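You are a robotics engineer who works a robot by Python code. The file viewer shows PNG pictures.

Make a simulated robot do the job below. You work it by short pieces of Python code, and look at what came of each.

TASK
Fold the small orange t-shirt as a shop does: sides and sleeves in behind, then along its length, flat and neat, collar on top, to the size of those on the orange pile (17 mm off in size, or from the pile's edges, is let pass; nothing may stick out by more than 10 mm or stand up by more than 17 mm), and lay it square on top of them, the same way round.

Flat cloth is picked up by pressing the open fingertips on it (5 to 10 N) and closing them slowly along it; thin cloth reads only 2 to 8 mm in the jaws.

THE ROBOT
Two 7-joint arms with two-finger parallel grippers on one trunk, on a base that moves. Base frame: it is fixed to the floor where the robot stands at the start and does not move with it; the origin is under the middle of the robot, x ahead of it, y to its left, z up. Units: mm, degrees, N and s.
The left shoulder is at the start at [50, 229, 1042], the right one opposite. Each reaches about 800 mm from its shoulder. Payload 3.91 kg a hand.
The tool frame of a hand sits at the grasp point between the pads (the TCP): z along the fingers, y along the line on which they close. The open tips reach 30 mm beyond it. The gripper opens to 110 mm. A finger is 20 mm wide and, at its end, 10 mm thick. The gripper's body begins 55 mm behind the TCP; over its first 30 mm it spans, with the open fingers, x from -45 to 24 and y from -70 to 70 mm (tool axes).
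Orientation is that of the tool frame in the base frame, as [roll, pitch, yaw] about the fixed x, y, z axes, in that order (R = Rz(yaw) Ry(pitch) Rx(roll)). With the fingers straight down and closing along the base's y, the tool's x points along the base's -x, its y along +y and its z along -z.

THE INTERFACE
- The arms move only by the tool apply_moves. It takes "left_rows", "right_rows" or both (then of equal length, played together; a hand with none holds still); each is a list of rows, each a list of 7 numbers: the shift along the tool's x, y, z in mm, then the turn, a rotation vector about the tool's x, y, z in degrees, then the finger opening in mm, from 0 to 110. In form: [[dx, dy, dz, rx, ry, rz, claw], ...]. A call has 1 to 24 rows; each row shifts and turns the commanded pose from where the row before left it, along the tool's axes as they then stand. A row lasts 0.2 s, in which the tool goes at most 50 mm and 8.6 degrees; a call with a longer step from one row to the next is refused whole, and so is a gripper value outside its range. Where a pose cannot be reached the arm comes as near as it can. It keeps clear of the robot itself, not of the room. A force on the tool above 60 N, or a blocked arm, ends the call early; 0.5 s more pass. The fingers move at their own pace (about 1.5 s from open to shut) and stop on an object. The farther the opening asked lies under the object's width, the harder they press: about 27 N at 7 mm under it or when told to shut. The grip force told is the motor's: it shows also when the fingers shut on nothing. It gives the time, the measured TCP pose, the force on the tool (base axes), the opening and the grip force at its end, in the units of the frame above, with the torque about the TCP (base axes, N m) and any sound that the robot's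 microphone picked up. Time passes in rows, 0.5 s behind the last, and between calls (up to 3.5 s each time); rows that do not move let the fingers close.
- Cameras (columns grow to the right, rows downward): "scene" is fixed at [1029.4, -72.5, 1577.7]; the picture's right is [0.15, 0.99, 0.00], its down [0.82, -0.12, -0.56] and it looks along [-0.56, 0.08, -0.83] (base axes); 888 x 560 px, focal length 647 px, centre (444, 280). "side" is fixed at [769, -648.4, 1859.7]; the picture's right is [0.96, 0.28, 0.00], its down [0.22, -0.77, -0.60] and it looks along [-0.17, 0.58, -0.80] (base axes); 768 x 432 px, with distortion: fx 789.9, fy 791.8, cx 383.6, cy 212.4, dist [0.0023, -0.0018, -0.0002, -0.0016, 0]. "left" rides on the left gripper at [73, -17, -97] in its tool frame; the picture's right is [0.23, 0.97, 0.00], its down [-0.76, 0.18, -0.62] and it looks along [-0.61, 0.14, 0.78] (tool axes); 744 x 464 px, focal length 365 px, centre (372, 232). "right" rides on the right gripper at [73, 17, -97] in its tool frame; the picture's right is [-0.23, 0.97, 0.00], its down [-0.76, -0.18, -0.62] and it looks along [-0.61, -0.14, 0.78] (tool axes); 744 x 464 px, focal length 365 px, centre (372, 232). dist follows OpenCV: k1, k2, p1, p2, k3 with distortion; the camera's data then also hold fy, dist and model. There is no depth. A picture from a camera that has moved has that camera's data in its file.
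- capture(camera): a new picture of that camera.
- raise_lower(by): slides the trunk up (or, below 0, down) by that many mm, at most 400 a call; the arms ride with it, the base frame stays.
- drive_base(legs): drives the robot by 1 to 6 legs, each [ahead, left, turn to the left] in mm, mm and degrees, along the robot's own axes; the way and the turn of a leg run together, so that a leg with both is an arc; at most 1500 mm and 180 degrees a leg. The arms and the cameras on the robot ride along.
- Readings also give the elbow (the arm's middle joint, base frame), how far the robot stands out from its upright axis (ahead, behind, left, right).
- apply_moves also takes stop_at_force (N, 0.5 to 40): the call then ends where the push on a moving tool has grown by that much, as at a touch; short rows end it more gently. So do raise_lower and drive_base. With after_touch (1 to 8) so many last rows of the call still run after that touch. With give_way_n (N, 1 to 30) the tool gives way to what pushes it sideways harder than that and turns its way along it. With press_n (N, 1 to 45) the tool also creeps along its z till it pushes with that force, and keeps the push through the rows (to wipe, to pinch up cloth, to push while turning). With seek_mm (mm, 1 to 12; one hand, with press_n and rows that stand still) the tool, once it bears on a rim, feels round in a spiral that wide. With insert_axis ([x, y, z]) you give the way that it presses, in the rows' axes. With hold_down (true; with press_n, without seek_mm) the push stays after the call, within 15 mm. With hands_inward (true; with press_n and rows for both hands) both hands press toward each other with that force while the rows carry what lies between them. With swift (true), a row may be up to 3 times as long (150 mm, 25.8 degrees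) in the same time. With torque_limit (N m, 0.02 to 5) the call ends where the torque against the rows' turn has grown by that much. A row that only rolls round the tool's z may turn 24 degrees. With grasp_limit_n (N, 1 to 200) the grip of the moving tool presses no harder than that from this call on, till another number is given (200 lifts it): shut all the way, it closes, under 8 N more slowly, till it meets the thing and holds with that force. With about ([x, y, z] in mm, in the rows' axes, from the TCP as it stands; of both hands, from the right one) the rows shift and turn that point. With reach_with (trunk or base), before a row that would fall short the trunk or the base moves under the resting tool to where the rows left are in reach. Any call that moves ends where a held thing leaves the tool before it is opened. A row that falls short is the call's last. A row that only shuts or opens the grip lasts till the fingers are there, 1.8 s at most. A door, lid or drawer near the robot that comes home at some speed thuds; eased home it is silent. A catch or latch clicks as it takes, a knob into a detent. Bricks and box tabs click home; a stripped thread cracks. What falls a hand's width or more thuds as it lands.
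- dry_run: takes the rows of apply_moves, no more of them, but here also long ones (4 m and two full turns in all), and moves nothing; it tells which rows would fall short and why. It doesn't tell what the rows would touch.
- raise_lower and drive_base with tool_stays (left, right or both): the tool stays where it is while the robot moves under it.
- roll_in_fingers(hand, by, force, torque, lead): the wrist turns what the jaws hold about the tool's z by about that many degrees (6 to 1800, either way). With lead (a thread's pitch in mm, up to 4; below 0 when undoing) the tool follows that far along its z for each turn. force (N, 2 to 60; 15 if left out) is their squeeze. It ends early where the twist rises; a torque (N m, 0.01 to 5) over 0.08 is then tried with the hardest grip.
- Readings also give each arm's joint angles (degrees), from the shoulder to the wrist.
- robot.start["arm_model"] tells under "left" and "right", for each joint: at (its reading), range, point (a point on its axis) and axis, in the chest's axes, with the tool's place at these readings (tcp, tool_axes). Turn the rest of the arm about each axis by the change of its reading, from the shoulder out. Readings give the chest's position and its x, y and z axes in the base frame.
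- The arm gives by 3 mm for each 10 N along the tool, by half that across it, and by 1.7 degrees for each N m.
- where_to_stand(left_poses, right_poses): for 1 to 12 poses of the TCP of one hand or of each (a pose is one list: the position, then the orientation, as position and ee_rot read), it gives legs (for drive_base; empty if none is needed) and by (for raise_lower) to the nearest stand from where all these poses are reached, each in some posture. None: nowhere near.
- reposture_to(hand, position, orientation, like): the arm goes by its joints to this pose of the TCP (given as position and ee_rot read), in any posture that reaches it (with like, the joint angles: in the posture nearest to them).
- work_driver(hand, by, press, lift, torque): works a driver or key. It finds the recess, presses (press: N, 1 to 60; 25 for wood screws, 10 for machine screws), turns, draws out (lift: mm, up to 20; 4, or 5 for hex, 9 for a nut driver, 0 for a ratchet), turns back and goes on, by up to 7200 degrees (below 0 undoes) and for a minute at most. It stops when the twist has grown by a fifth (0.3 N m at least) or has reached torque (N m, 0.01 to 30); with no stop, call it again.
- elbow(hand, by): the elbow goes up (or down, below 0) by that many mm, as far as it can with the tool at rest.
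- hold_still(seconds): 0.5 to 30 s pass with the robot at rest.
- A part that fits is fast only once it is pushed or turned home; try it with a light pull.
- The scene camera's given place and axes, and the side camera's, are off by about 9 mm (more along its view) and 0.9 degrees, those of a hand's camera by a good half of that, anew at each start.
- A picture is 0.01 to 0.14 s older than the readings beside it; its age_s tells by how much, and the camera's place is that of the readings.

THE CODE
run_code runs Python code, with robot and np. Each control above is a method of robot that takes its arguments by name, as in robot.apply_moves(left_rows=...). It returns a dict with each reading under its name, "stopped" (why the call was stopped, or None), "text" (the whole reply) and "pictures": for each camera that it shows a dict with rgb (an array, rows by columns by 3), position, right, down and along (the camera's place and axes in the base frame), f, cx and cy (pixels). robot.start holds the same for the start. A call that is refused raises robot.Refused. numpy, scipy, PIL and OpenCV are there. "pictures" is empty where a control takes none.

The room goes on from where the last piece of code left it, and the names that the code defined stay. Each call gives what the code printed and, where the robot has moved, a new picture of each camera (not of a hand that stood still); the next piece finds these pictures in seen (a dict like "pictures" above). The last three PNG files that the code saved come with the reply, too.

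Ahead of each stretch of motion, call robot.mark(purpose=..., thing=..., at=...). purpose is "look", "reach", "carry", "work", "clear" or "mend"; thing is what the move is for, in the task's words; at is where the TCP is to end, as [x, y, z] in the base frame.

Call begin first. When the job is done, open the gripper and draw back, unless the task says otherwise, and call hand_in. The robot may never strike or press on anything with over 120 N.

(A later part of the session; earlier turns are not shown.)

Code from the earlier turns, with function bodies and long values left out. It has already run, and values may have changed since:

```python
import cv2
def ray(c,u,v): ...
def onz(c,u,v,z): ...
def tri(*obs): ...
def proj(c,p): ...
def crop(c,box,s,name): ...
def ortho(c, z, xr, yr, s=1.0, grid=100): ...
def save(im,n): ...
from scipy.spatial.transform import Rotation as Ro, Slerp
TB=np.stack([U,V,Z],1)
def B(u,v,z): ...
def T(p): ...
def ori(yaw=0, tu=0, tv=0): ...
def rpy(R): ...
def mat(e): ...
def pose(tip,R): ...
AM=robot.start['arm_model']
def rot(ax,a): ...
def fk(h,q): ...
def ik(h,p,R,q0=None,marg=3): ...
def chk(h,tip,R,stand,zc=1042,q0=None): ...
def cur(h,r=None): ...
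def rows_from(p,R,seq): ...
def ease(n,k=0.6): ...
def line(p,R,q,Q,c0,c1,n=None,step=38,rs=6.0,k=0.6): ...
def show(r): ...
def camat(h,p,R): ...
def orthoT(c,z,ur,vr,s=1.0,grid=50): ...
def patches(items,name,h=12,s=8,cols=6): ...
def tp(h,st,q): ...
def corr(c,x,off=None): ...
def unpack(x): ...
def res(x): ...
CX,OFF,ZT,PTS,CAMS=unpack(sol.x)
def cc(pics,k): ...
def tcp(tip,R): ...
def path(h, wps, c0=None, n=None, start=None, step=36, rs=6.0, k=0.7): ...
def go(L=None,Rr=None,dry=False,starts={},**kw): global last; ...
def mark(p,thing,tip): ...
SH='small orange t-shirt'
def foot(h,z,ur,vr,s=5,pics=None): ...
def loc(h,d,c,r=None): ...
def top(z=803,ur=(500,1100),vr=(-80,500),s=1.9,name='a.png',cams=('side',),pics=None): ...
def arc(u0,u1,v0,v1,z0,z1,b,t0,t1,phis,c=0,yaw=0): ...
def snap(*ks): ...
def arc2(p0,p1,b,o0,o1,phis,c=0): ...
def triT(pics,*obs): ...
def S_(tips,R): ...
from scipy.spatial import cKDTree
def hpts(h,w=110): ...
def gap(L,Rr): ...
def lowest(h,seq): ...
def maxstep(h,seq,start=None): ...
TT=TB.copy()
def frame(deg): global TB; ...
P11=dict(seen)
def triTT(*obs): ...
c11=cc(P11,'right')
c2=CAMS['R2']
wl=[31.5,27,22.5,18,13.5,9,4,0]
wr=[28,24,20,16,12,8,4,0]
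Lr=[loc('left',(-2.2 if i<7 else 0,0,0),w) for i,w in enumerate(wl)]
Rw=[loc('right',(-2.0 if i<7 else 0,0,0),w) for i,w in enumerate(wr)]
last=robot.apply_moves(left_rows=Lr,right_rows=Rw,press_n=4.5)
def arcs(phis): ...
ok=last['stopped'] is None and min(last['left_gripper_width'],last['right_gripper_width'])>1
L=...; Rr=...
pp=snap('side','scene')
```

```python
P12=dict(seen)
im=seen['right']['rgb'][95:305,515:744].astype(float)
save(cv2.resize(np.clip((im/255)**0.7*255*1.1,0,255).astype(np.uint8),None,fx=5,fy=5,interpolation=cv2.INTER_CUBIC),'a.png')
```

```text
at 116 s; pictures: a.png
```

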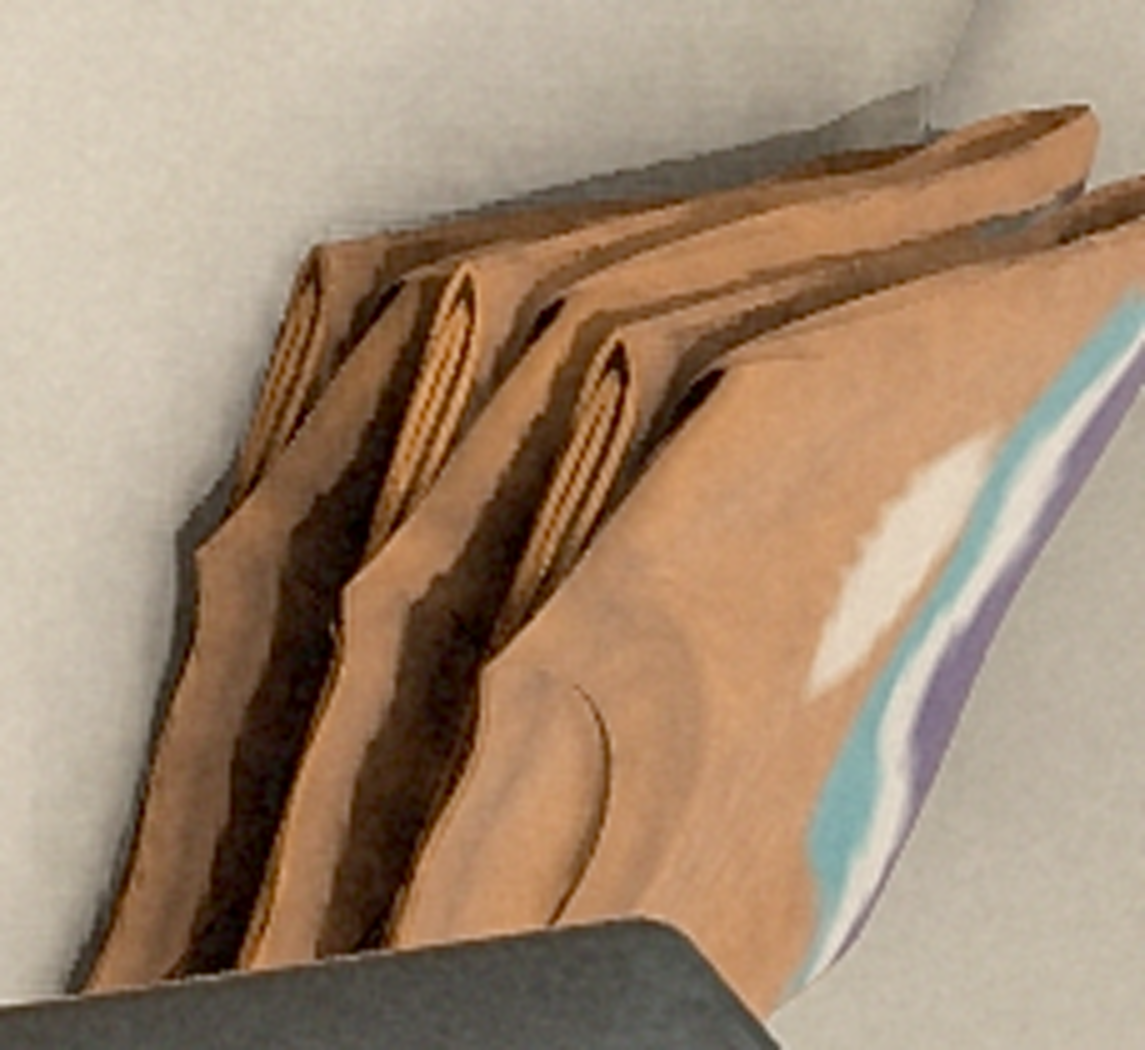

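```python
c12=cc(P12,'right')
a=lambda x,y:(c12,515+x/5-.4,95+y/5-.4);b=lambda x,y:(c2,235+x/5-.4,75+y/5-.4)
for n,p,q in [('hem1',(318,246),(1008,130)),('hem2',(467,263),(1042,198)),('hem3',(620,336),(1040,272)),('shoulder3',(726,368),(1038,347)),('col1',(196,550),(780,93)),('col2',(345,590),(798,173)),('col3',(484,667),(790,250)),('neck',(608,790),(545,553)),('far2',(1098,115),(1083,858)),('print R',(835,965),(425,1030)),('sun',(905,560),(805,765))]:
    print(n,triTT(a(*p),b(*q)))
for z in(850,855,860):
    print(z,[(TT.T@onz(c2,*b(*q)[1:],z)).round()[:2] for q in[(85,515),(1038,347),(228,350),(790,250),(425,1030),(1068,930),(750,995),(250,790)]])
```

```text
hem1 (array([940.2, -92.2, 806.3]), [0.7, 0.7])
hem2 (array([941.9, -89.8, 826.3]), [0.3, 0.3])
hem3 (array([941.5, -93.8, 847.6]), [0.1, 0.1])
shoulder3 (array([948.9, -96.6, 857.8]), [0.1, 0.1])
col1 (array([ 919.1, -132.8,  811.8]), [0.1, 0.1])
col2 (array([ 922.3, -131.8,  832.5]), [0.2, 0.2])
col3 (array([ 923.2, -135.1,  852.5]), [0.1, 0.1])
neck (array([ 989. , -188.3,  848.5]), [7.5, 7.5])
far2 (array([1127.2,  -92.6,  840.5]), [0.0, 0.0])
print R (array([1118. , -264.2,  865.5]), [2.0, 2.0])
sun (array([1048.7, -152.2,  860.2]), [1.1, 1.1])
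850 [array([ 950., -275.]), array([955., -96.]), array([ 921., -234.]), array([ 925., -135.]), array([1144., -272.]), array([1144.,  -99.]), array([1152., -184.]), array([1036., -277.])]
855 [array([ 946., -272.]), array([951., -96.]), array([ 918., -232.]), array([ 921., -135.]), array([1136., -269.]), array([1137.,  -99.]), array([1144., -183.]), array([1030., -274.])]
860 [array([ 942., -269.]), array([947., -97.]), array([ 914., -230.]), array([ 918., -135.]), array([1129., -266.]), array([1129., -100.]), array([1136., -182.]), array([1024., -271.])]
at 116 s; pictures: none, as the robot has not moved
```

```python
mark('work',SH,(610,84,823))
Rl_=ori(90,32);Rr_=ori(-90,42)
L=path('left',[((618,84,846),ori(90,29),0),((610,84,823),Rl_,0)],n=6,c0=0)
Rr=path('right',[((695,-242.5,815),Rr_,0)],n=6,c0=0)
if go(L,Rr):
    mark('clear',SH,(575,84,870))
    L=S_([(610,84,824,12),(609,84,826,22),(600,84,827,22),(587,84,829,22),(575,84,838,22),(572,86,856,22),(574,90,875,22)],Rl_)
    Rr=S_([(695,-242.5,817,12),(694,-242.5,819,20),(686,-242.5,819,20),(674,-242.5,821,20),(662,-242.5,829,20),(656,-244,846,20),(654,-248,866,20)],Rr_)
    go(L,Rr)
pp=snap('side','scene');top(ur=(520,800),vr=(-310,240),s=2.1,cams=('scene',),pics=pp);top(ur=(520,800),vr=(-310,240),s=2.1,pics=pp,name='b.png')
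```

```text
t 117.8 stopped None
left tip [610.7  84.3 822.6] z [ 0.53 -0.01 -0.85] y [-0.85  0.   -0.53] F [ 0.8 -0.   0.2] w 3.5 g 7.6 q [118.9, 18.4, -121.3, 143.1, -113.4, 78.9, 50.2]
right tip [ 695.2 -241.6  814.9] z [ 0.67 -0.   -0.74] y [0.74 0.   0.67] F [ 0.3 -0.1  0. ] w 2.8 g 13.3 q [106.4, 56.4, -122.3, 126.4, -137.8, 51.4, -13.1]
chest [ 257.4   61.8 1041.4]
  > left joints allow a turn about the tool's z of: [240.0, -140.0]
  > right joints allow a turn about the tool's z of: [260.0, -170.0]
DRY: left hand would fall short: row 4, 5, 6 (row 4: joint 4 at its end (1 is at the shoulder); short by 12.0 mm and 0.0 degrees; the last pose is in reach with the trunk moved by -100.0 mm; with reach_with the robot looks for a place from which the rows are in reach)
at 118 s; pictures: scene, right, left, side, a.png, b.png
```

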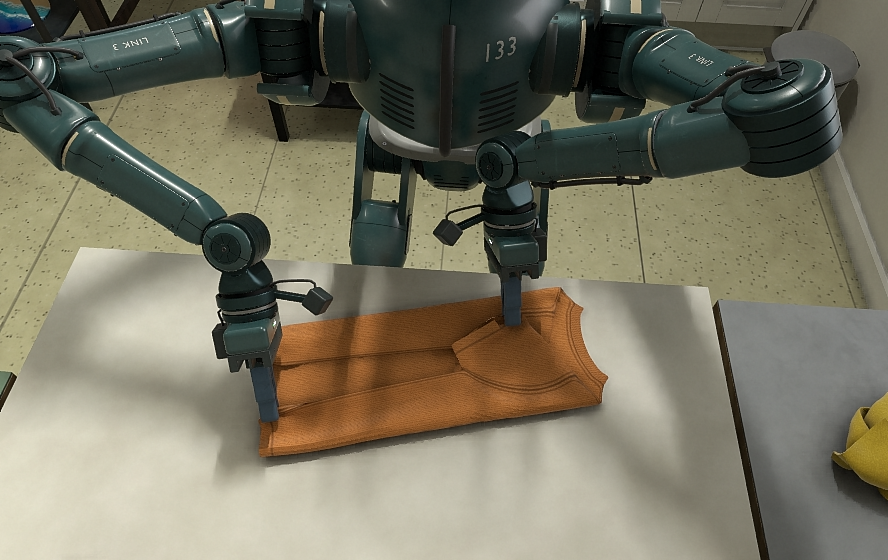

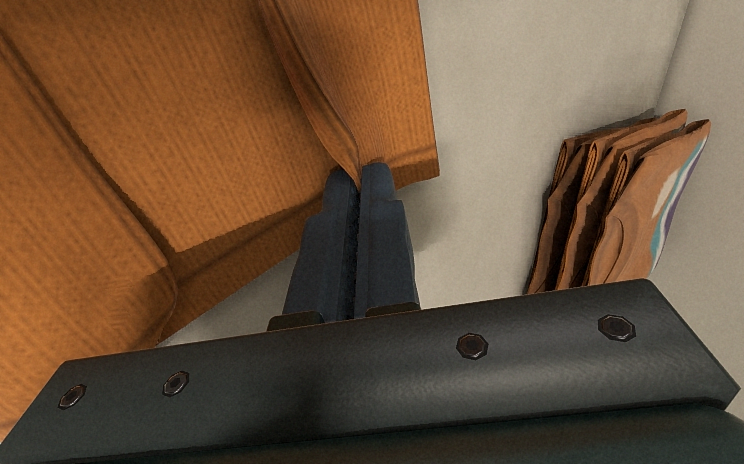

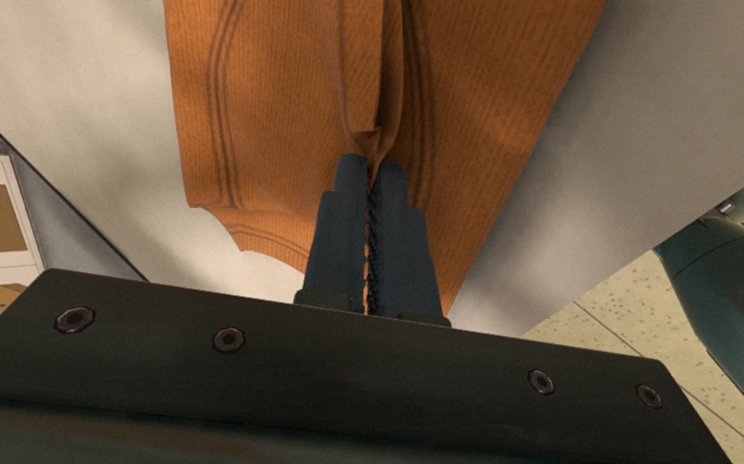

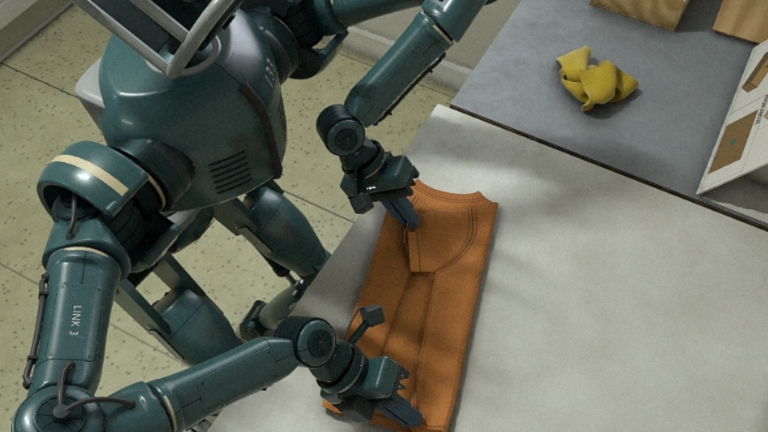

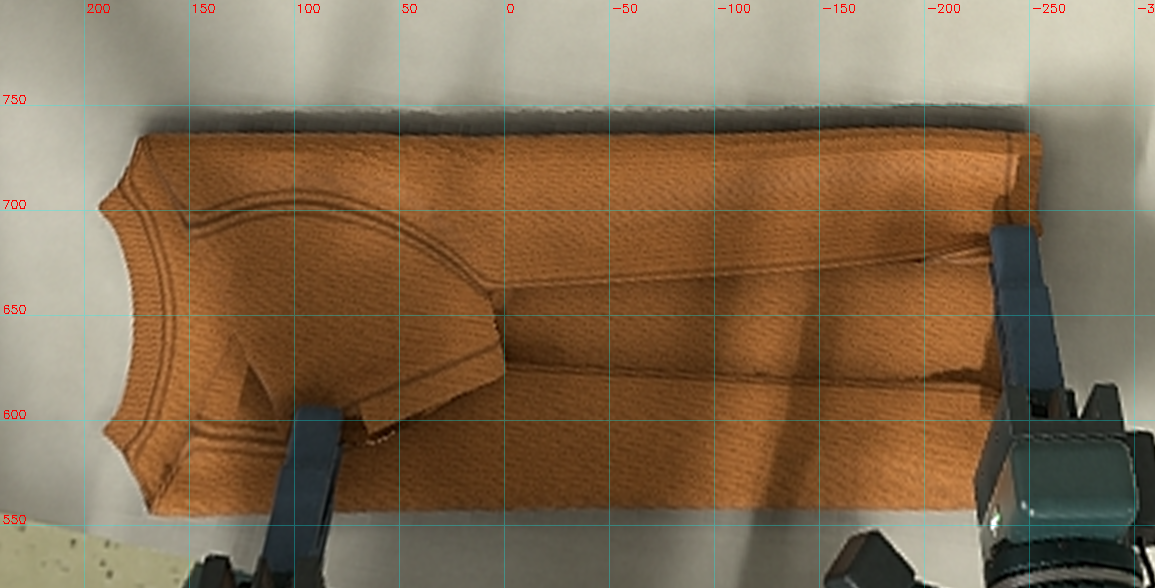

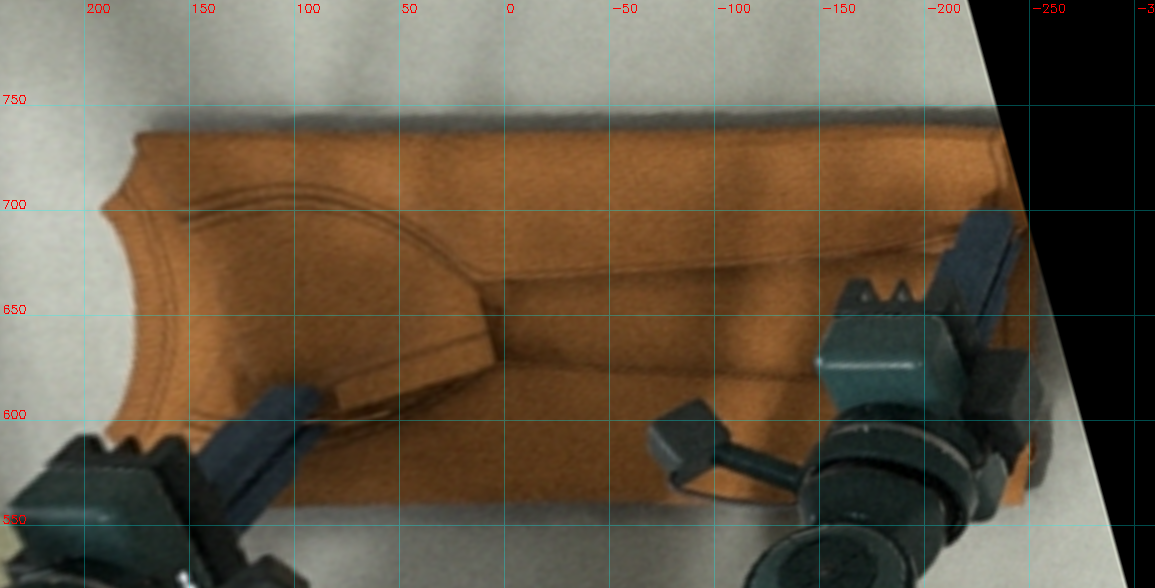

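```python
mark('clear',SH,(574,90,872))
def S2(lst): return [(tcp(t[:3],ori(*t[4:])),ori(*t[4:]),t[3]) for t in lst]
L=S2([(610,84,824,12,90,32),(609,84,826,22,90,31),(600,84,826,22,90,28),(587,84,827,22,90,24),(575,84,835,22,90,20),(572,86,853,22,90,18),(574,90,872,22,90,16)])
Rr=S2([(695,-242,817,12,-90,42),(694,-242,819,20,-90,42),(686,-242,819,20,-90,40),(674,-242,820,20,-90,37),(662,-242,828,20,-90,34),(656,-244,846,20,-90,31),(654,-248,866,20,-90,28)])
go(L,Rr)
pp=snap('side','scene');top(ur=(520,800),vr=(-310,240),s=2.1,cams=('scene',),pics=pp);top(ur=(520,800),vr=(-310,240),s=2.1,pics=pp,name='b.png')
```

```text
t 119.9 stopped None
left tip [573.8  90.  872.7] z [ 0.27  0.   -0.96] y [-0.96  0.   -0.27] F [0.4 0.1 0.2] w 22.5 g 0.0 q [124.8, 29.3, -109.4, 140.9, -85.2, 74.7, 31.0]
right tip [ 654.8 -248.8  866.3] z [ 0.47  0.   -0.88] y [ 0.88 -0.    0.47] F [ 0.3  0.3 -0.4] w 19.8 g 0.1 q [120.7, 58.2, -121.3, 126.4, -103.8, 60.0, -32.1]
chest [ 257.4   61.9 1041.9]
  > left joints allow a turn about the tool's z of: [200.0, -140.0]
  > right joints allow a turn about the tool's z of: [200.0, -140.0]
at 120 s; pictures: scene, right, left, side, a.png, b.png
```

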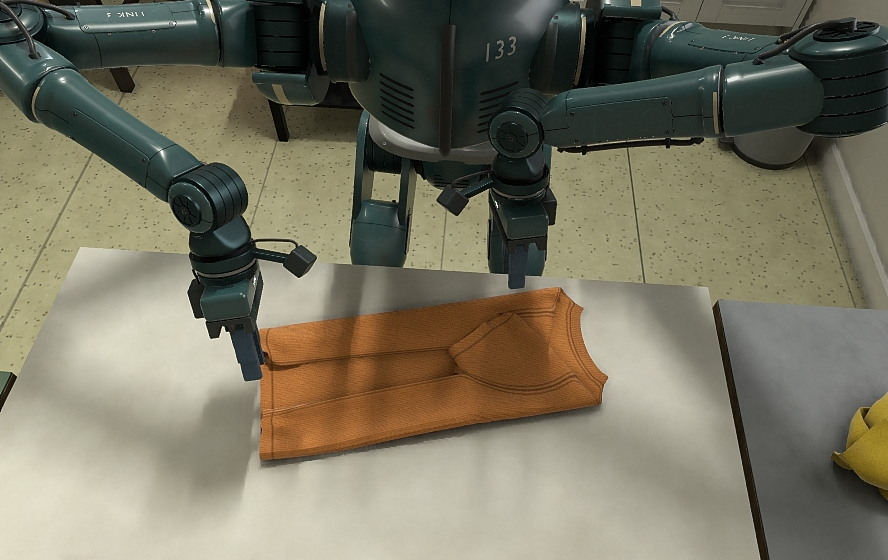

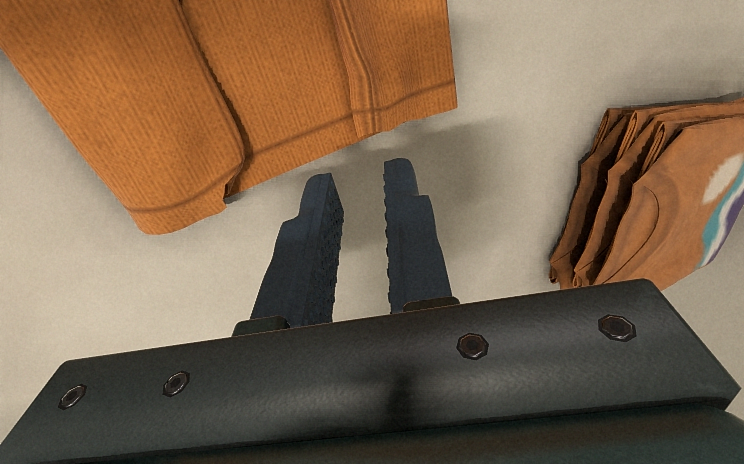

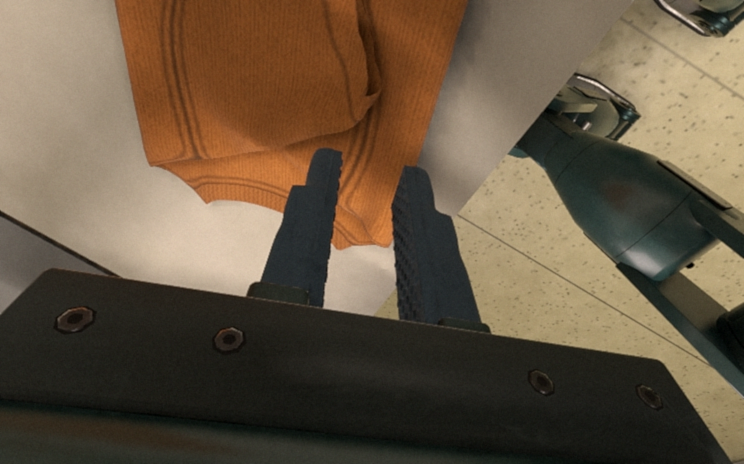

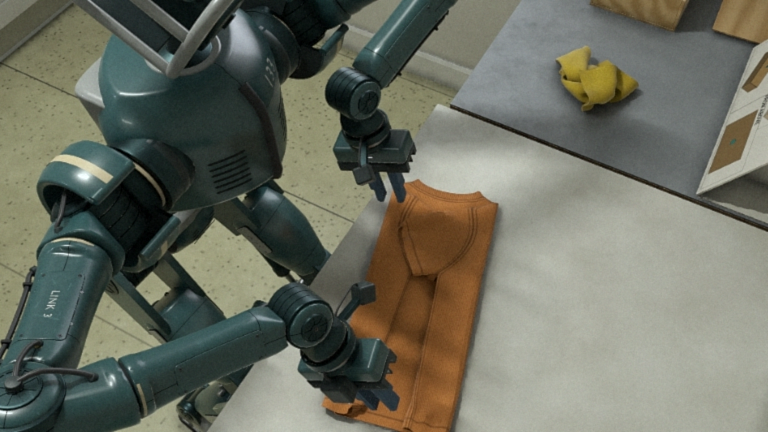

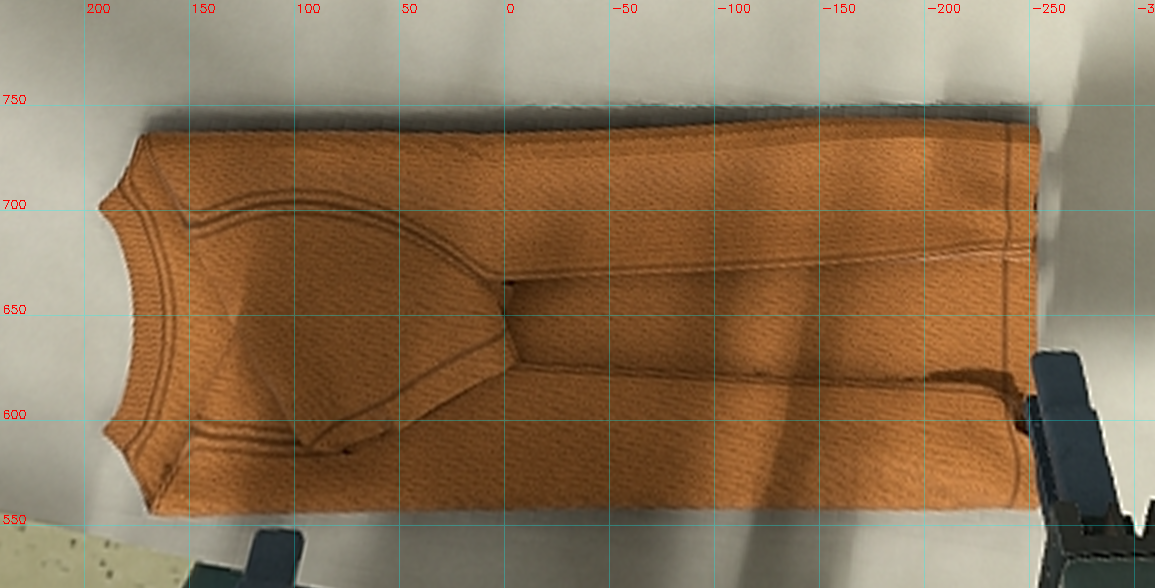

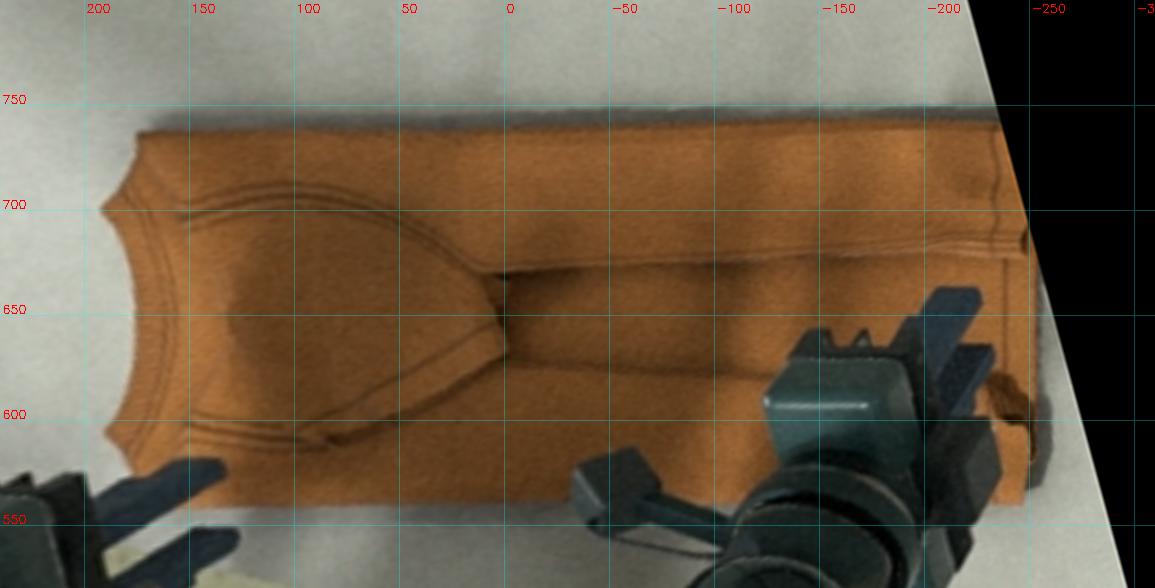

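```python
P13=dict(seen)
def chestT(r=None):
    r=r or last;A=np.array(r['chest axes']).T;return np.array(r['chest position']),np.degrees(np.arctan2(A[1,0],A[0,0]))
def standT(u,v,hd,z=1042):  # in the working frame
    return B(u,v,z),TB@Ro.from_euler('z',hd,degrees=True).as_matrix()
def segd(P,a,b):
    t=np.clip((P-a)@(b-a)/((b-a)@(b-a)),0,1);return np.linalg.norm(P-(a+t[:,None]*(b-a)),axis=1)
def evalseq(L,Rr,st):
    c,A=standT(*st);q={h:np.array(last[h+'_joint angles']) for h in('left','right')};out=[]
    for sl,sr in zip(L,Rr):
        e={};J={};H={}
        for h,(p,R,w) in(('left',sl),('right',sr)):
            q0=q[h].copy();q0[:5]=AM[h]['at'][:5]
            q[h],e[h]=ik(h,A.T@(p-c),A.T@R,q0,marg=1.5);J[h]=fk(h,q[h])[2];H[h]=(hpts(h,w)@R.T+p-c)@A
        t=np.linspace(0,1,10)[:,None];arm={h:np.vstack([J[h][1]+t*(J[h][3]-J[h][1]),J[h][3]+t*(J[h][5]-J[h][3])]) for h in J}
        aa=cKDTree(arm['left']).query(arm['right'])[0].min()-110
        ah=min(cKDTree(arm['left']).query(H['right'])[0].min(),cKDTree(arm['right']).query(H['left'])[0].min())-55
        hh=cKDTree(H['left']).query(H['right'])[0].min()
        ch=min((np.sqrt((P[:,0]/135)**2+(P[:,1]/190)**2).min()-1)*135-r for P,r in[(arm['left'][10:],45),(arm['right'][10:],45),(H['left'],0),(H['right'],0)])
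        out.append([e['left'],e['right'],aa,ah,hh,ch,q['left'][6],q['right'][6],q['left'][5],q['right'][5]])
    return np.array(out)
def lenarc(near,phis,tn=18,tf=-14,te=-35,yaws=(0,0)):
    N=arc2((587,-222,804),(587,149,826),150,(yaws[0],tn,6),(yaws[0],tn,te),phis);F=arc2((712,-222,804),(712,149,826),150,(yaws[1],tf,6),(yaws[1],tf,te),phis)
    return (N,F) if near=='left' else (F,N)
phs=np.array([0,60,90,120,180.])
for near in('right','left'):
  for st in[(287,-8,-13.7),(300,20,-13.7),(300,40,-25),(290,0,-25),(270,-40,0),(270,-40,20),(300,80,-40)]:
    o=evalseq(*lenarc(near,phs),st);print(near,st,'eL',o[:,0].round(),'eR',o[:,1].round(),'clear',o[:,2:6].min(0).round(),'j7',o[[0,-1],6:8].round().ravel())
```

```text
right (287, -8, -13.7) eL [0. 0. 0. 0. 0.] eR [  0.   0.   0.   5. 134.] clear [ 57. -18.  37.  22.] j7 [-109.  -96. -149.  -88.]
right (300, 20, -13.7) eL [4. 0. 0. 0. 0.] eR [  5.   0.   0.   0. 113.] clear [ 56. -18.  37.  11.] j7 [-108. -104. -144.  -85.]
right (300, 40, -25) eL [0. 0. 0. 0. 0.] eR [  0.   0.   0.   2. 137.] clear [ 36. -38.  37.   2.] j7 [-100. -114. -138.  -93.]
right (290, 0, -25) eL [0. 0. 0. 0. 0.] eR [  0.   0.   0.  35. 170.] clear [ 40. -36.  37.  12.] j7 [ -97. -105. -145.  -96.]
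right (270, -40, 0) eL [36.  0.  0.  0.  0.] eR [ 27.   0.   0.   0. 101.] clear [62.  7. 37. 45.] j7 [-113.  -93. -157.  -83.]
right (270, -40, 20) eL [137.  40.   0.   0.   0.] eR [92. 18.  0.  0.  9.] clear [ -8. -20.  37.  34.] j7 [-113. -108. -163.  -74.]
right (300, 80, -40) eL [0. 0. 0. 0. 0.] eR [  0.   0.   0.  12. 150.] clear [ 24. -42.  37.  -9.] j7 [ -90. -134. -132. -106.]
left (287, -8, -13.7) eL [ 0.  0.  0. 47. 70.] eR [  0.   0.   0.  57. 163.] clear [39. 18. 37. 24.] j7 [ -61. -142. -138. -103.]
left (300, 20, -13.7) eL [ 5.  0.  0. 43. 89.] eR [  0.   0.   0.  31. 136.] clear [31.  5. 37. 10.] j7 [ -65. -144. -131. -102.]
left (300, 40, -25) eL [  0.   0.   0.  65. 115.] eR [  0.   0.   0.  73. 177.] clear [  7. -20.  37.   2.] j7 [ -57. -153. -147. -106.]
left (290, 0, -25) eL [ 0.  0.  4. 77. 90.] eR [  0.   0.  28. 106. 212.] clear [ 16. -10.  37.  12.] j7 [ -53. -150. -156. -105.]
left (270, -40, 0) eL [ 9.  0.  0.  3. 13.] eR [  0.   0.   0.  22. 123.] clear [49. 36. 37. 44.] j7 [ -75. -134. -126. -103.]
left (270, -40, 20) eL [91.  0.  0.  0.  0.] eR [ 0.  0.  0.  0. 27.] clear [ 57. -14.  37.  35.] j7 [ -87. -126. -126. -109.]
left (300, 80, -40) eL [  0.   0.   0.  81. 139.] eR [  1.   0.  50. 117. 218.] clear [-84. -46.  37.  -7.] j7 [ -51. -170. -170. -113.]
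at 120 s; pictures: none, as the robot has not moved
```

```python
def boxdraw(im,c,p,R,xr,yr,zr,col,o,s):
    P=np.array([[x,y,z] for x in xr for y in yr for z in zr],float);uv=(proj(c,P@R.T+p)-o+.5)*s
    for i in range(8):
        for j in range(i):
            if bin(i^j).count('1')==1: cv2.line(im,tuple(uv[i].astype(int)),tuple(uv[j].astype(int)),col,1)
ims=[]
for h,box in[('right',(150,150,340,390)),('left',(420,80,610,320))]:
    im=cv2.resize(P13['scene']['rgb'][box[1]:box[3],box[0]:box[2]],None,fx=3,fy=3,interpolation=cv2.INTER_CUBIC);im=np.clip((im/255.)**.6*255,0,255).astype(np.uint8)
    p,R=cur(h);c=cc(P13,'scene');sg=17 if h=='right' else -17
    boxdraw(im,c,p,R,(-24,24),(-62,62),(-108,-55),(255,255,0),np.array(box[:2]),3)
    boxdraw(im,c,p,R,(-48,-24),(-20,20),(-108,-58),(255,0,0),np.array(box[:2]),3)
    boxdraw(im,c,p,R,(60,98),(sg-18,sg+20),(-124,-88),(0,255,0),np.array(box[:2]),3)
    ims.append(im)
save(np.hstack(ims),'a.png')
```

```text
at 120 s; pictures: a.png
```

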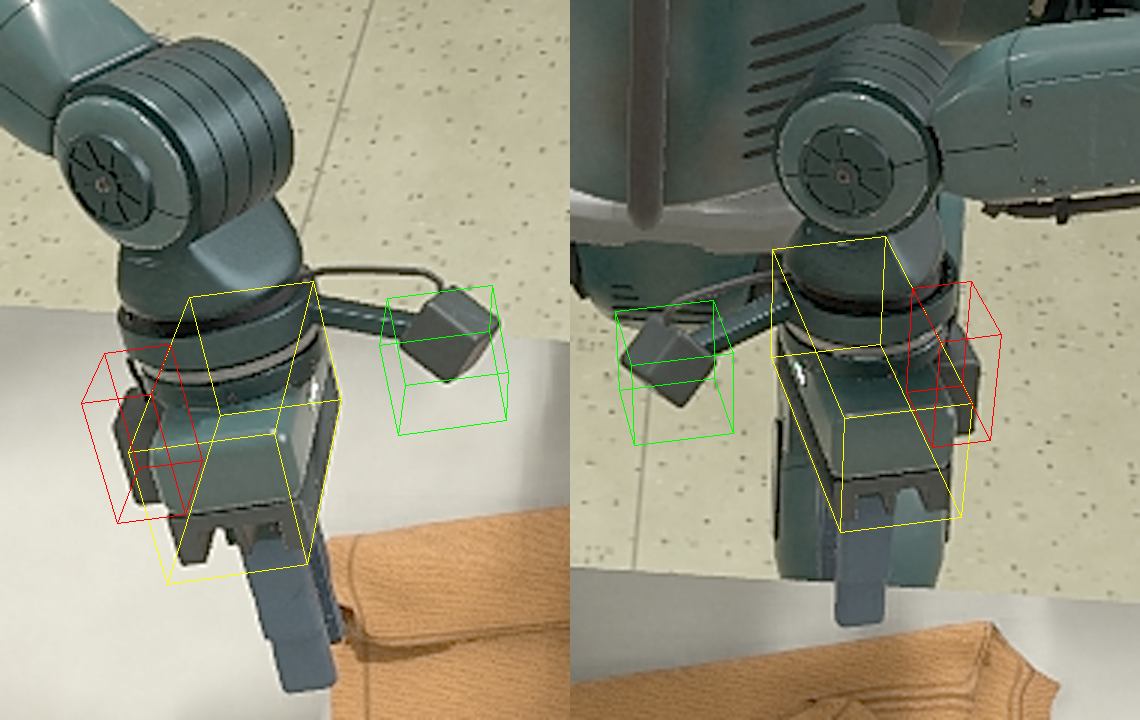

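```python
def hpts(h,w=110):
    g=lambda xs,ys,zs:np.array([[x,y,z] for x in xs for y in ys for z in zs],float)
    ls=np.linspace;sg=-1 if h=='left' else 1
    P=[g(ls(-24,24,4),ls(-68,68,11),ls(-105,-55,5)),g(ls(-45,-24,2),ls(-20,20,4),ls(-108,-58,5)),g(ls(60,100,5),ls(-18,20,4)+17*sg,ls(-125,-92,4))]
    P.append(np.array([[(40 if z>-150 else 54)*np.cos(a),(40 if z>-150 else 54)*np.sin(a),z] for a in ls(0,6.28,18) for z in ls(-230,-105,11)]))
    for s_ in(1,-1): P.append(g(ls(-10,10,3),s_*(w/2+ls(0,10,2)),ls(10,30,3)));P.append(g(ls(-10,10,3),s_*(w/2+ls(0,17,2)),ls(-55,10,5)))
    return np.vstack(P)
def lenarc(near,phis,te=-38):
    yf=-8 if near=='left' else 8
    N=arc2((578,-222,804),(578,149,826),150,(0,6,6),(0,10,te),phis);F=arc2((720,-222,804),(720,149,826),150,(yf,-5,6),(yf,-8,te),phis)
    return (N,F) if near=='left' else (F,N)
for near in('left','right'):
  for st in[(240,-120,-13.7),(210,-130,-13.7),(230,-60,-13.7),(230,0,-13.7),(230,60,-13.7)]:
    o=evalseq(*lenarc(near,np.array([0,45,90.])),st);print('S1',near,st,'eL',o[:,0].round(),'eR',o[:,1].round(),'clear',o[:,2:6].min(0).round(),'j7',o[[0,-1],6:8].round().ravel())
  for st in[(270,150,-13.7),(270,220,-13.7),(290,280,-13.7),(260,220,0),(300,220,-25)]:
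    o=evalseq(*lenarc(near,np.array([90,135,180.])),st);print('S2',near,st,'eL',o[:,0].round(),'eR',o[:,1].round(),'clear',o[:,2:6].min(0).round(),'j7',o[[0,-1],6:8].round().ravel(),'j6',o[:,8:].max(0).round())
```

```text
S1 left (240, -120, -13.7) eL [0. 0. 0.] eR [ 0.  0. 73.] clear [21. 20. 23. 79.] j7 [ -69. -127.  -89. -114.]
S1 left (210, -130, -13.7) eL [0. 0. 0.] eR [ 0.  0. 94.] clear [  3.   4.  23. 108.] j7 [ -74. -132.  -95. -116.]
S1 left (230, -60, -13.7) eL [0. 0. 0.] eR [ 0.  0. 38.] clear [ 6.  2. 23. 86.] j7 [ -74. -133.  -82. -121.]
S1 left (230, 0, -13.7) eL [0. 0. 0.] eR [0. 0. 2.] clear [ -9. -15.  23.  89.] j7 [ -79. -139.  -77. -129.]
S1 left (230, 60, -13.7) eL [17.  0.  0.] eR [0. 0. 0.] clear [-13. -36.  23.  99.] j7 [ -83. -147.  -74. -131.]
S2 left (270, 150, -13.7) eL [ 0.  0. 39.] eR [ 0.  0. 52.] clear [24. 20. 31. 43.] j7 [ -65. -126.  -38. -108.] j6 [ 74. 113.]
S2 left (270, 220, -13.7) eL [0. 0. 6.] eR [0. 0. 3.] clear [ 7.  5. 31. 44.] j7 [ -69. -132.  -38. -115.] j6 [ 74. 113.]
S2 left (290, 280, -13.7) eL [0. 0. 0.] eR [0. 0. 0.] clear [-4. -6. 31. 34.] j7 [ -71. -136.  -34. -110.] j6 [ 75. 102.]
S2 left (260, 220, 0) eL [0. 0. 0.] eR [0. 0. 0.] clear [26. 19. 31. 58.] j7 [ -81. -125.  -58. -105.] j6 [ 74. 105.]
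S2 left (300, 220, -25) eL [ 0.  0. 64.] eR [ 0.  0. 45.] clear [-4. -5. 31.  8.] j7 [ -55. -136.   10. -111.] j6 [ 75. 113.]
S1 right (240, -120, -13.7) eL [0. 0. 0.] eR [0. 0. 8.] clear [61. 43. 22. 82.] j7 [ -97.  -98. -113.  -98.]
S1 right (210, -130, -13.7) eL [0. 0. 0.] eR [ 0.  0. 21.] clear [ 58.  43.  22. 110.] j7 [-103. -103. -118. -102.]
S1 right (230, -60, -13.7) eL [0. 0. 0.] eR [0. 0. 0.] clear [58. 43. 22. 87.] j7 [-103. -108. -109. -105.]
S1 right (230, 0, -13.7) eL [7. 0. 0.] eR [0. 0. 0.] clear [46. 43. 22. 87.] j7 [-110. -119. -106. -105.]
S1 right (230, 60, -13.7) eL [51.  0.  0.] eR [0. 0. 0.] clear [54. 43. 22. 92.] j7 [-105. -130. -104. -108.]
S2 right (270, 150, -13.7) eL [0. 0. 0.] eR [ 0.  0. 12.] clear [71. 51. 30. 45.] j7 [ -94. -106. -121.  -85.] j6 [ 84. 113.]
S2 right (270, 220, -13.7) eL [0. 0. 0.] eR [0. 0. 0.] clear [76. 51. 30. 43.] j7 [ -99. -116. -113.  -86.] j6 [85. 93.]
S2 right (290, 280, -13.7) eL [4. 0. 0.] eR [0. 0. 0.] clear [71. 51. 30. 28.] j7 [-102. -124. -103.  -82.] j6 [86. 97.]
S2 right (260, 220, 0) eL [34.  0.  0.] eR [0. 0. 0.] clear [63. 51. 30. 58.] j7 [-108. -109. -123.  -77.] j6 [ 83. 102.]
S2 right (300, 220, -25) eL [0. 0. 0.] eR [0. 0. 0.] clear [54. 45. 30.  6.] j7 [ -83. -120. -100.  -86.] j6 [ 81. 113.]
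at 120 s; pictures: none, as the robot has not moved
```

```python
mark('reach',SH,(578,-240,826))
last=robot.drive_base(legs=[[0,-125,0]]);show(last)
n=18
Rr=path('right',[((590,-300,868),ori(-30,12,3),30),((578,-241,826),ori(0,6,6),34)],n=n,k=0.5)
L=path('left',[((650,-70,880),ori(55,6,2),28),((722,-180,862),ori(20,-4,5),33),((721,-241,826),ori(8,-5,6),34)],n=n,k=0.5)
print(gap(L,Rr),maxstep('left',L),maxstep('right',Rr))
ct=T(last['chest position']);o=evalseq(L[::3]+L[-1:],Rr[::3]+Rr[-1:],(ct[0],ct[1],-13.7));print(o[:,:6].round())
if gap(L,Rr).min()>15 and o[:,2:6].min()>10:
    go(L,Rr)
    pp=snap('left','right');save(np.hstack([foot('left',805,(660,780),(-300,-160),4,pp),foot('right',805,(530,650),(-300,-160),4,pp)]),'a.png')
```

```text
t 121.5 stopped None
left tip [542.9 -30.8 872.8] z [ 0.28  0.01 -0.96] y [-0.96  0.   -0.28] F [ 0.5 -0.2  0.4] w 22.5 g 0.0 q [124.8, 29.1, -109.4, 140.8, -85.3, 74.8, 31.2]
right tip [ 624.2 -368.8  865.8] z [ 0.47  0.01 -0.88] y [ 0.88 -0.    0.47] F [-0.  -0.3 -0.1] w 19.8 g 0.1 q [120.6, 58.2, -121.4, 126.4, -103.9, 60.0, -32.1]
chest [ 227.   -58.6 1041.8]
[136. 131. 122. 112. 103.  98.  96.  96.  84.  69.  57.  40.  34.  32.  34.  27.  24.  23.] (np.float64(23.8), np.float64(6.1)) (np.float64(12.8), np.float64(6.5))
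[[  0.   0. 230. 185. 136.  65.]
 [  0.   0. 219. 174. 112. 116.]
 [  0.   0. 189. 147.  96. 180.]
 [  0.   0. 149. 110.  69. 173.]
 [  0.   0. 114.  78.  34. 158.]
 [  0.   0.  81.  47.  27. 145.]
 [  0.   0.  54.  43.  23. 141.]]
t 126.1 stopped None
left tip [ 721.1 -240.   826.2] z [-0.09  0.11 -0.99] y [-0.14  0.98  0.12] F [ 0.2 -0.2  0.3] w 34.5 g 0.1 q [96.0, -11.7, -104.0, 41.7, -72.5, 92.1, -105.8]
right tip [ 579.1 -241.3  825.1] z [ 0.11  0.1  -0.99] y [0.   0.99 0.11] F [ 0.3 -0.5 -0.2] w 34.7 g 0.0 q [113.6, 36.0, -116.1, 120.9, -82.5, 62.6, -113.5]
chest [ 227.2  -57.9 1041.7]
  > left joints allow a turn about the tool's z of: [60.0, -290.0]
  > right joints allow a turn about the tool's z of: [300.0, -60.0]
at 126 s; pictures: scene, right, left, side, a.png
```

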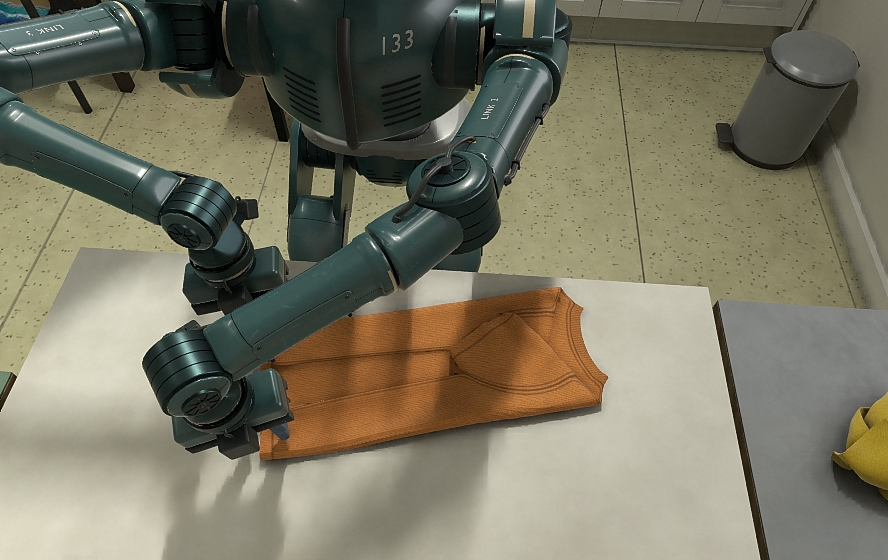

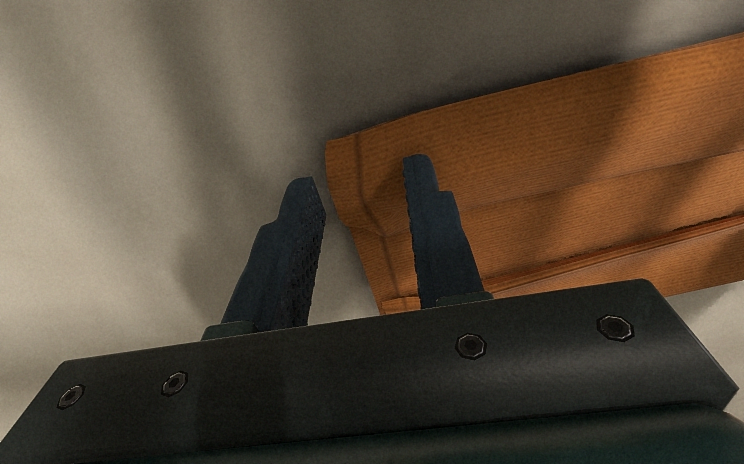

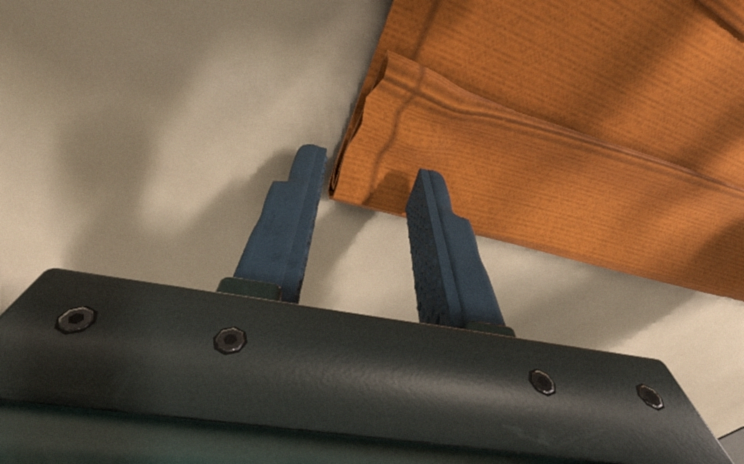

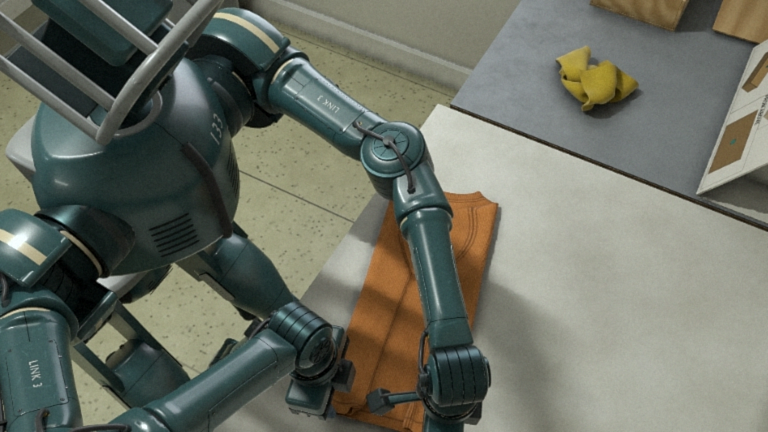

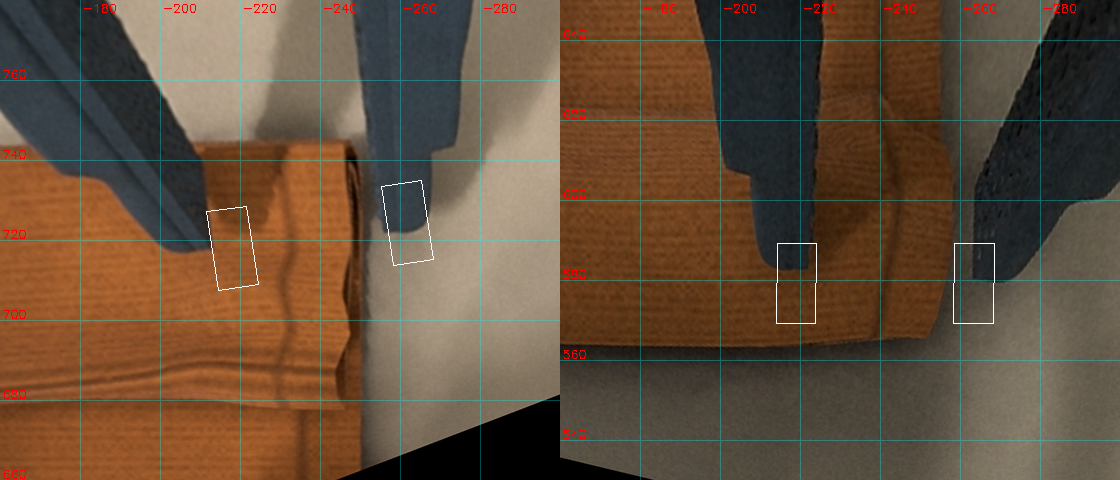

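```python
mark('reach',SH,(580,-242,804))
Lr=[loc('left',(0.7,0.7,-7),34),loc('left',(0.3,0.3,-7),34),loc('left',(0,0,-4),34)]+[[0,0,0,0,0,0,34]]*4
Rw=[loc('right',(1,-0.7,-7),34),loc('right',(0.5,-0.6,-7),34),loc('right',(0,0,-4),34)]+[[0,0,0,0,0,0,34]]*4
last=robot.apply_moves(left_rows=Lr,right_rows=Rw,press_n=4.5);show(last)
```

```text
t 127.9 stopped None
left tip [ 722.3 -238.8  805.3] z [-0.09  0.1  -0.99] y [-0.14  0.98  0.12] F [-0.8  0.6  5.4] w 34.3 g 0.0 q [93.9, -11.6, -104.8, 41.7, -73.6, 90.1, -105.9]
right tip [ 581.  -241.2  803.7] z [ 0.1   0.1  -0.99] y [0.   0.99 0.11] F [-0.  -0.3  2.3] w 34.7 g 0.2 q [110.9, 35.2, -117.5, 120.1, -85.5, 60.9, -112.8]
chest [ 226.7  -57.7 1041.7]
  > left joints allow a turn about the tool's z of: [60.0, -280.0]
  > right joints allow a turn about the tool's z of: [290.0, -60.0]
at 128 s; pictures: scene, right, left, side
```

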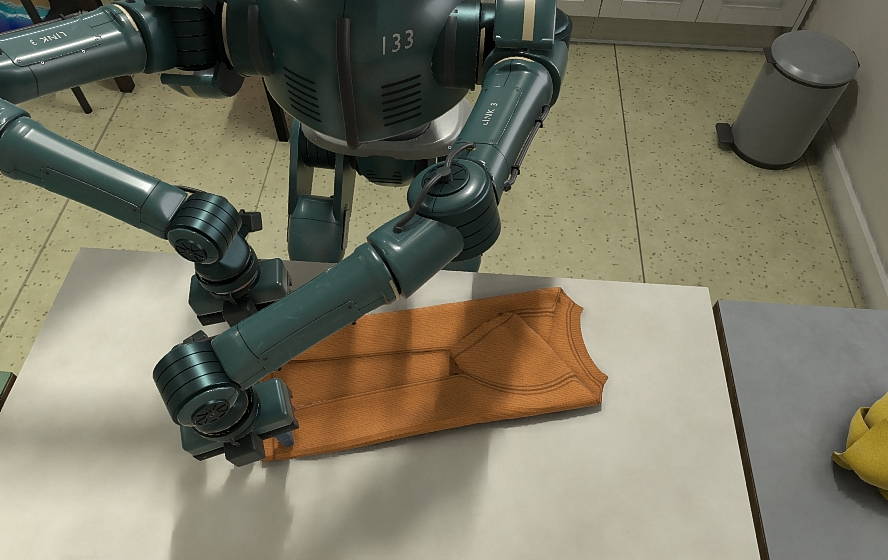

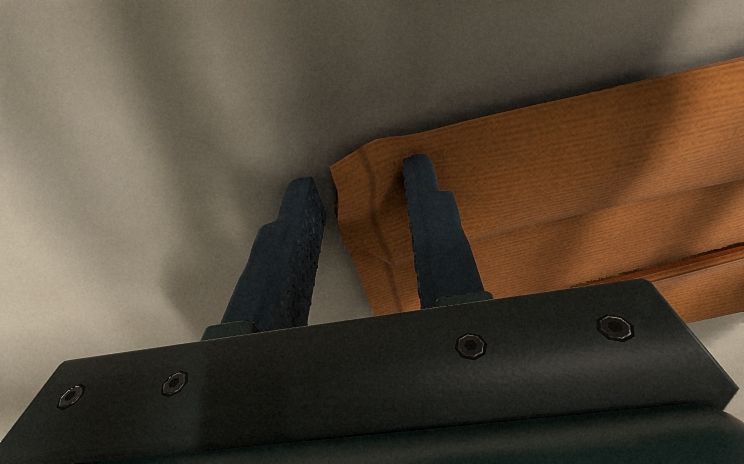

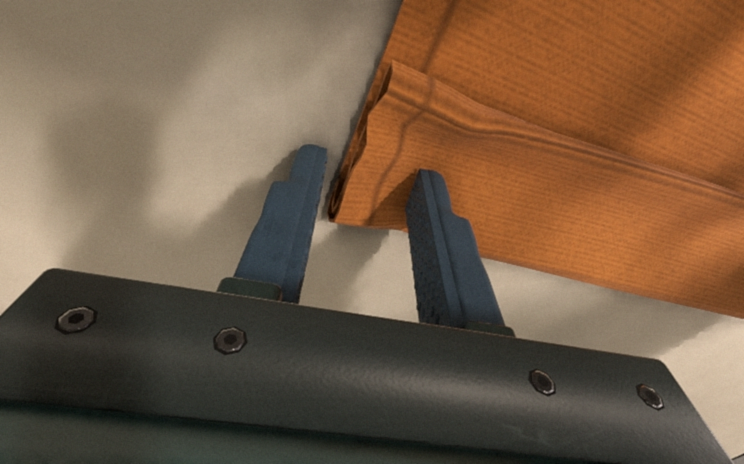

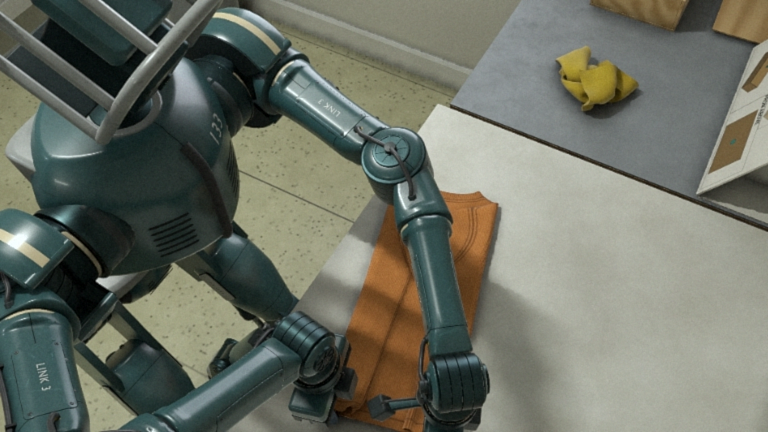

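```python
mark('work',SH,(581,-227,804))
ws=[30,26,22,18,14,10,5,0]
Lr=[loc('left',(-0.25,1.9 if i<7 else 0,0),w) for i,w in enumerate(ws)]
Rw=[loc('right',(0,1.9 if i<7 else 0,0),w) for i,w in enumerate(ws)]
last=robot.apply_moves(left_rows=Lr,right_rows=Rw,press_n=4.5);show(last)
pp=snap('left','right');crop(pp['left'],(270,50,490,270),4,'a.png');crop(pp['right'],(270,80,490,300),4,'b.png')
```

```text
t 134.5 stopped None
left tip [ 719.1 -225.6  805.7] z [-0.08  0.11 -0.99] y [-0.14  0.98  0.12] F [ 0.3 -1.4  4.3] w 4.8 g 6.2 q [94.8, -7.6, -104.8, 48.7, -73.9, 89.0, -103.5]
right tip [ 581.  -228.4  804.6] z [ 0.1   0.11 -0.99] y [0.   0.99 0.11] F [ 0.3 -1.   4.5] w 3.9 g 27.7 q [110.5, 33.2, -116.6, 119.8, -85.6, 60.9, -110.8]
chest [ 226.7  -57.8 1041.8]
  > left joints allow a turn about the tool's z of: [70.0, -280.0]
  > right joints allow a turn about the tool's z of: [290.0, -60.0]
at 135 s; pictures: scene, right, left, side, a.png, b.png
```

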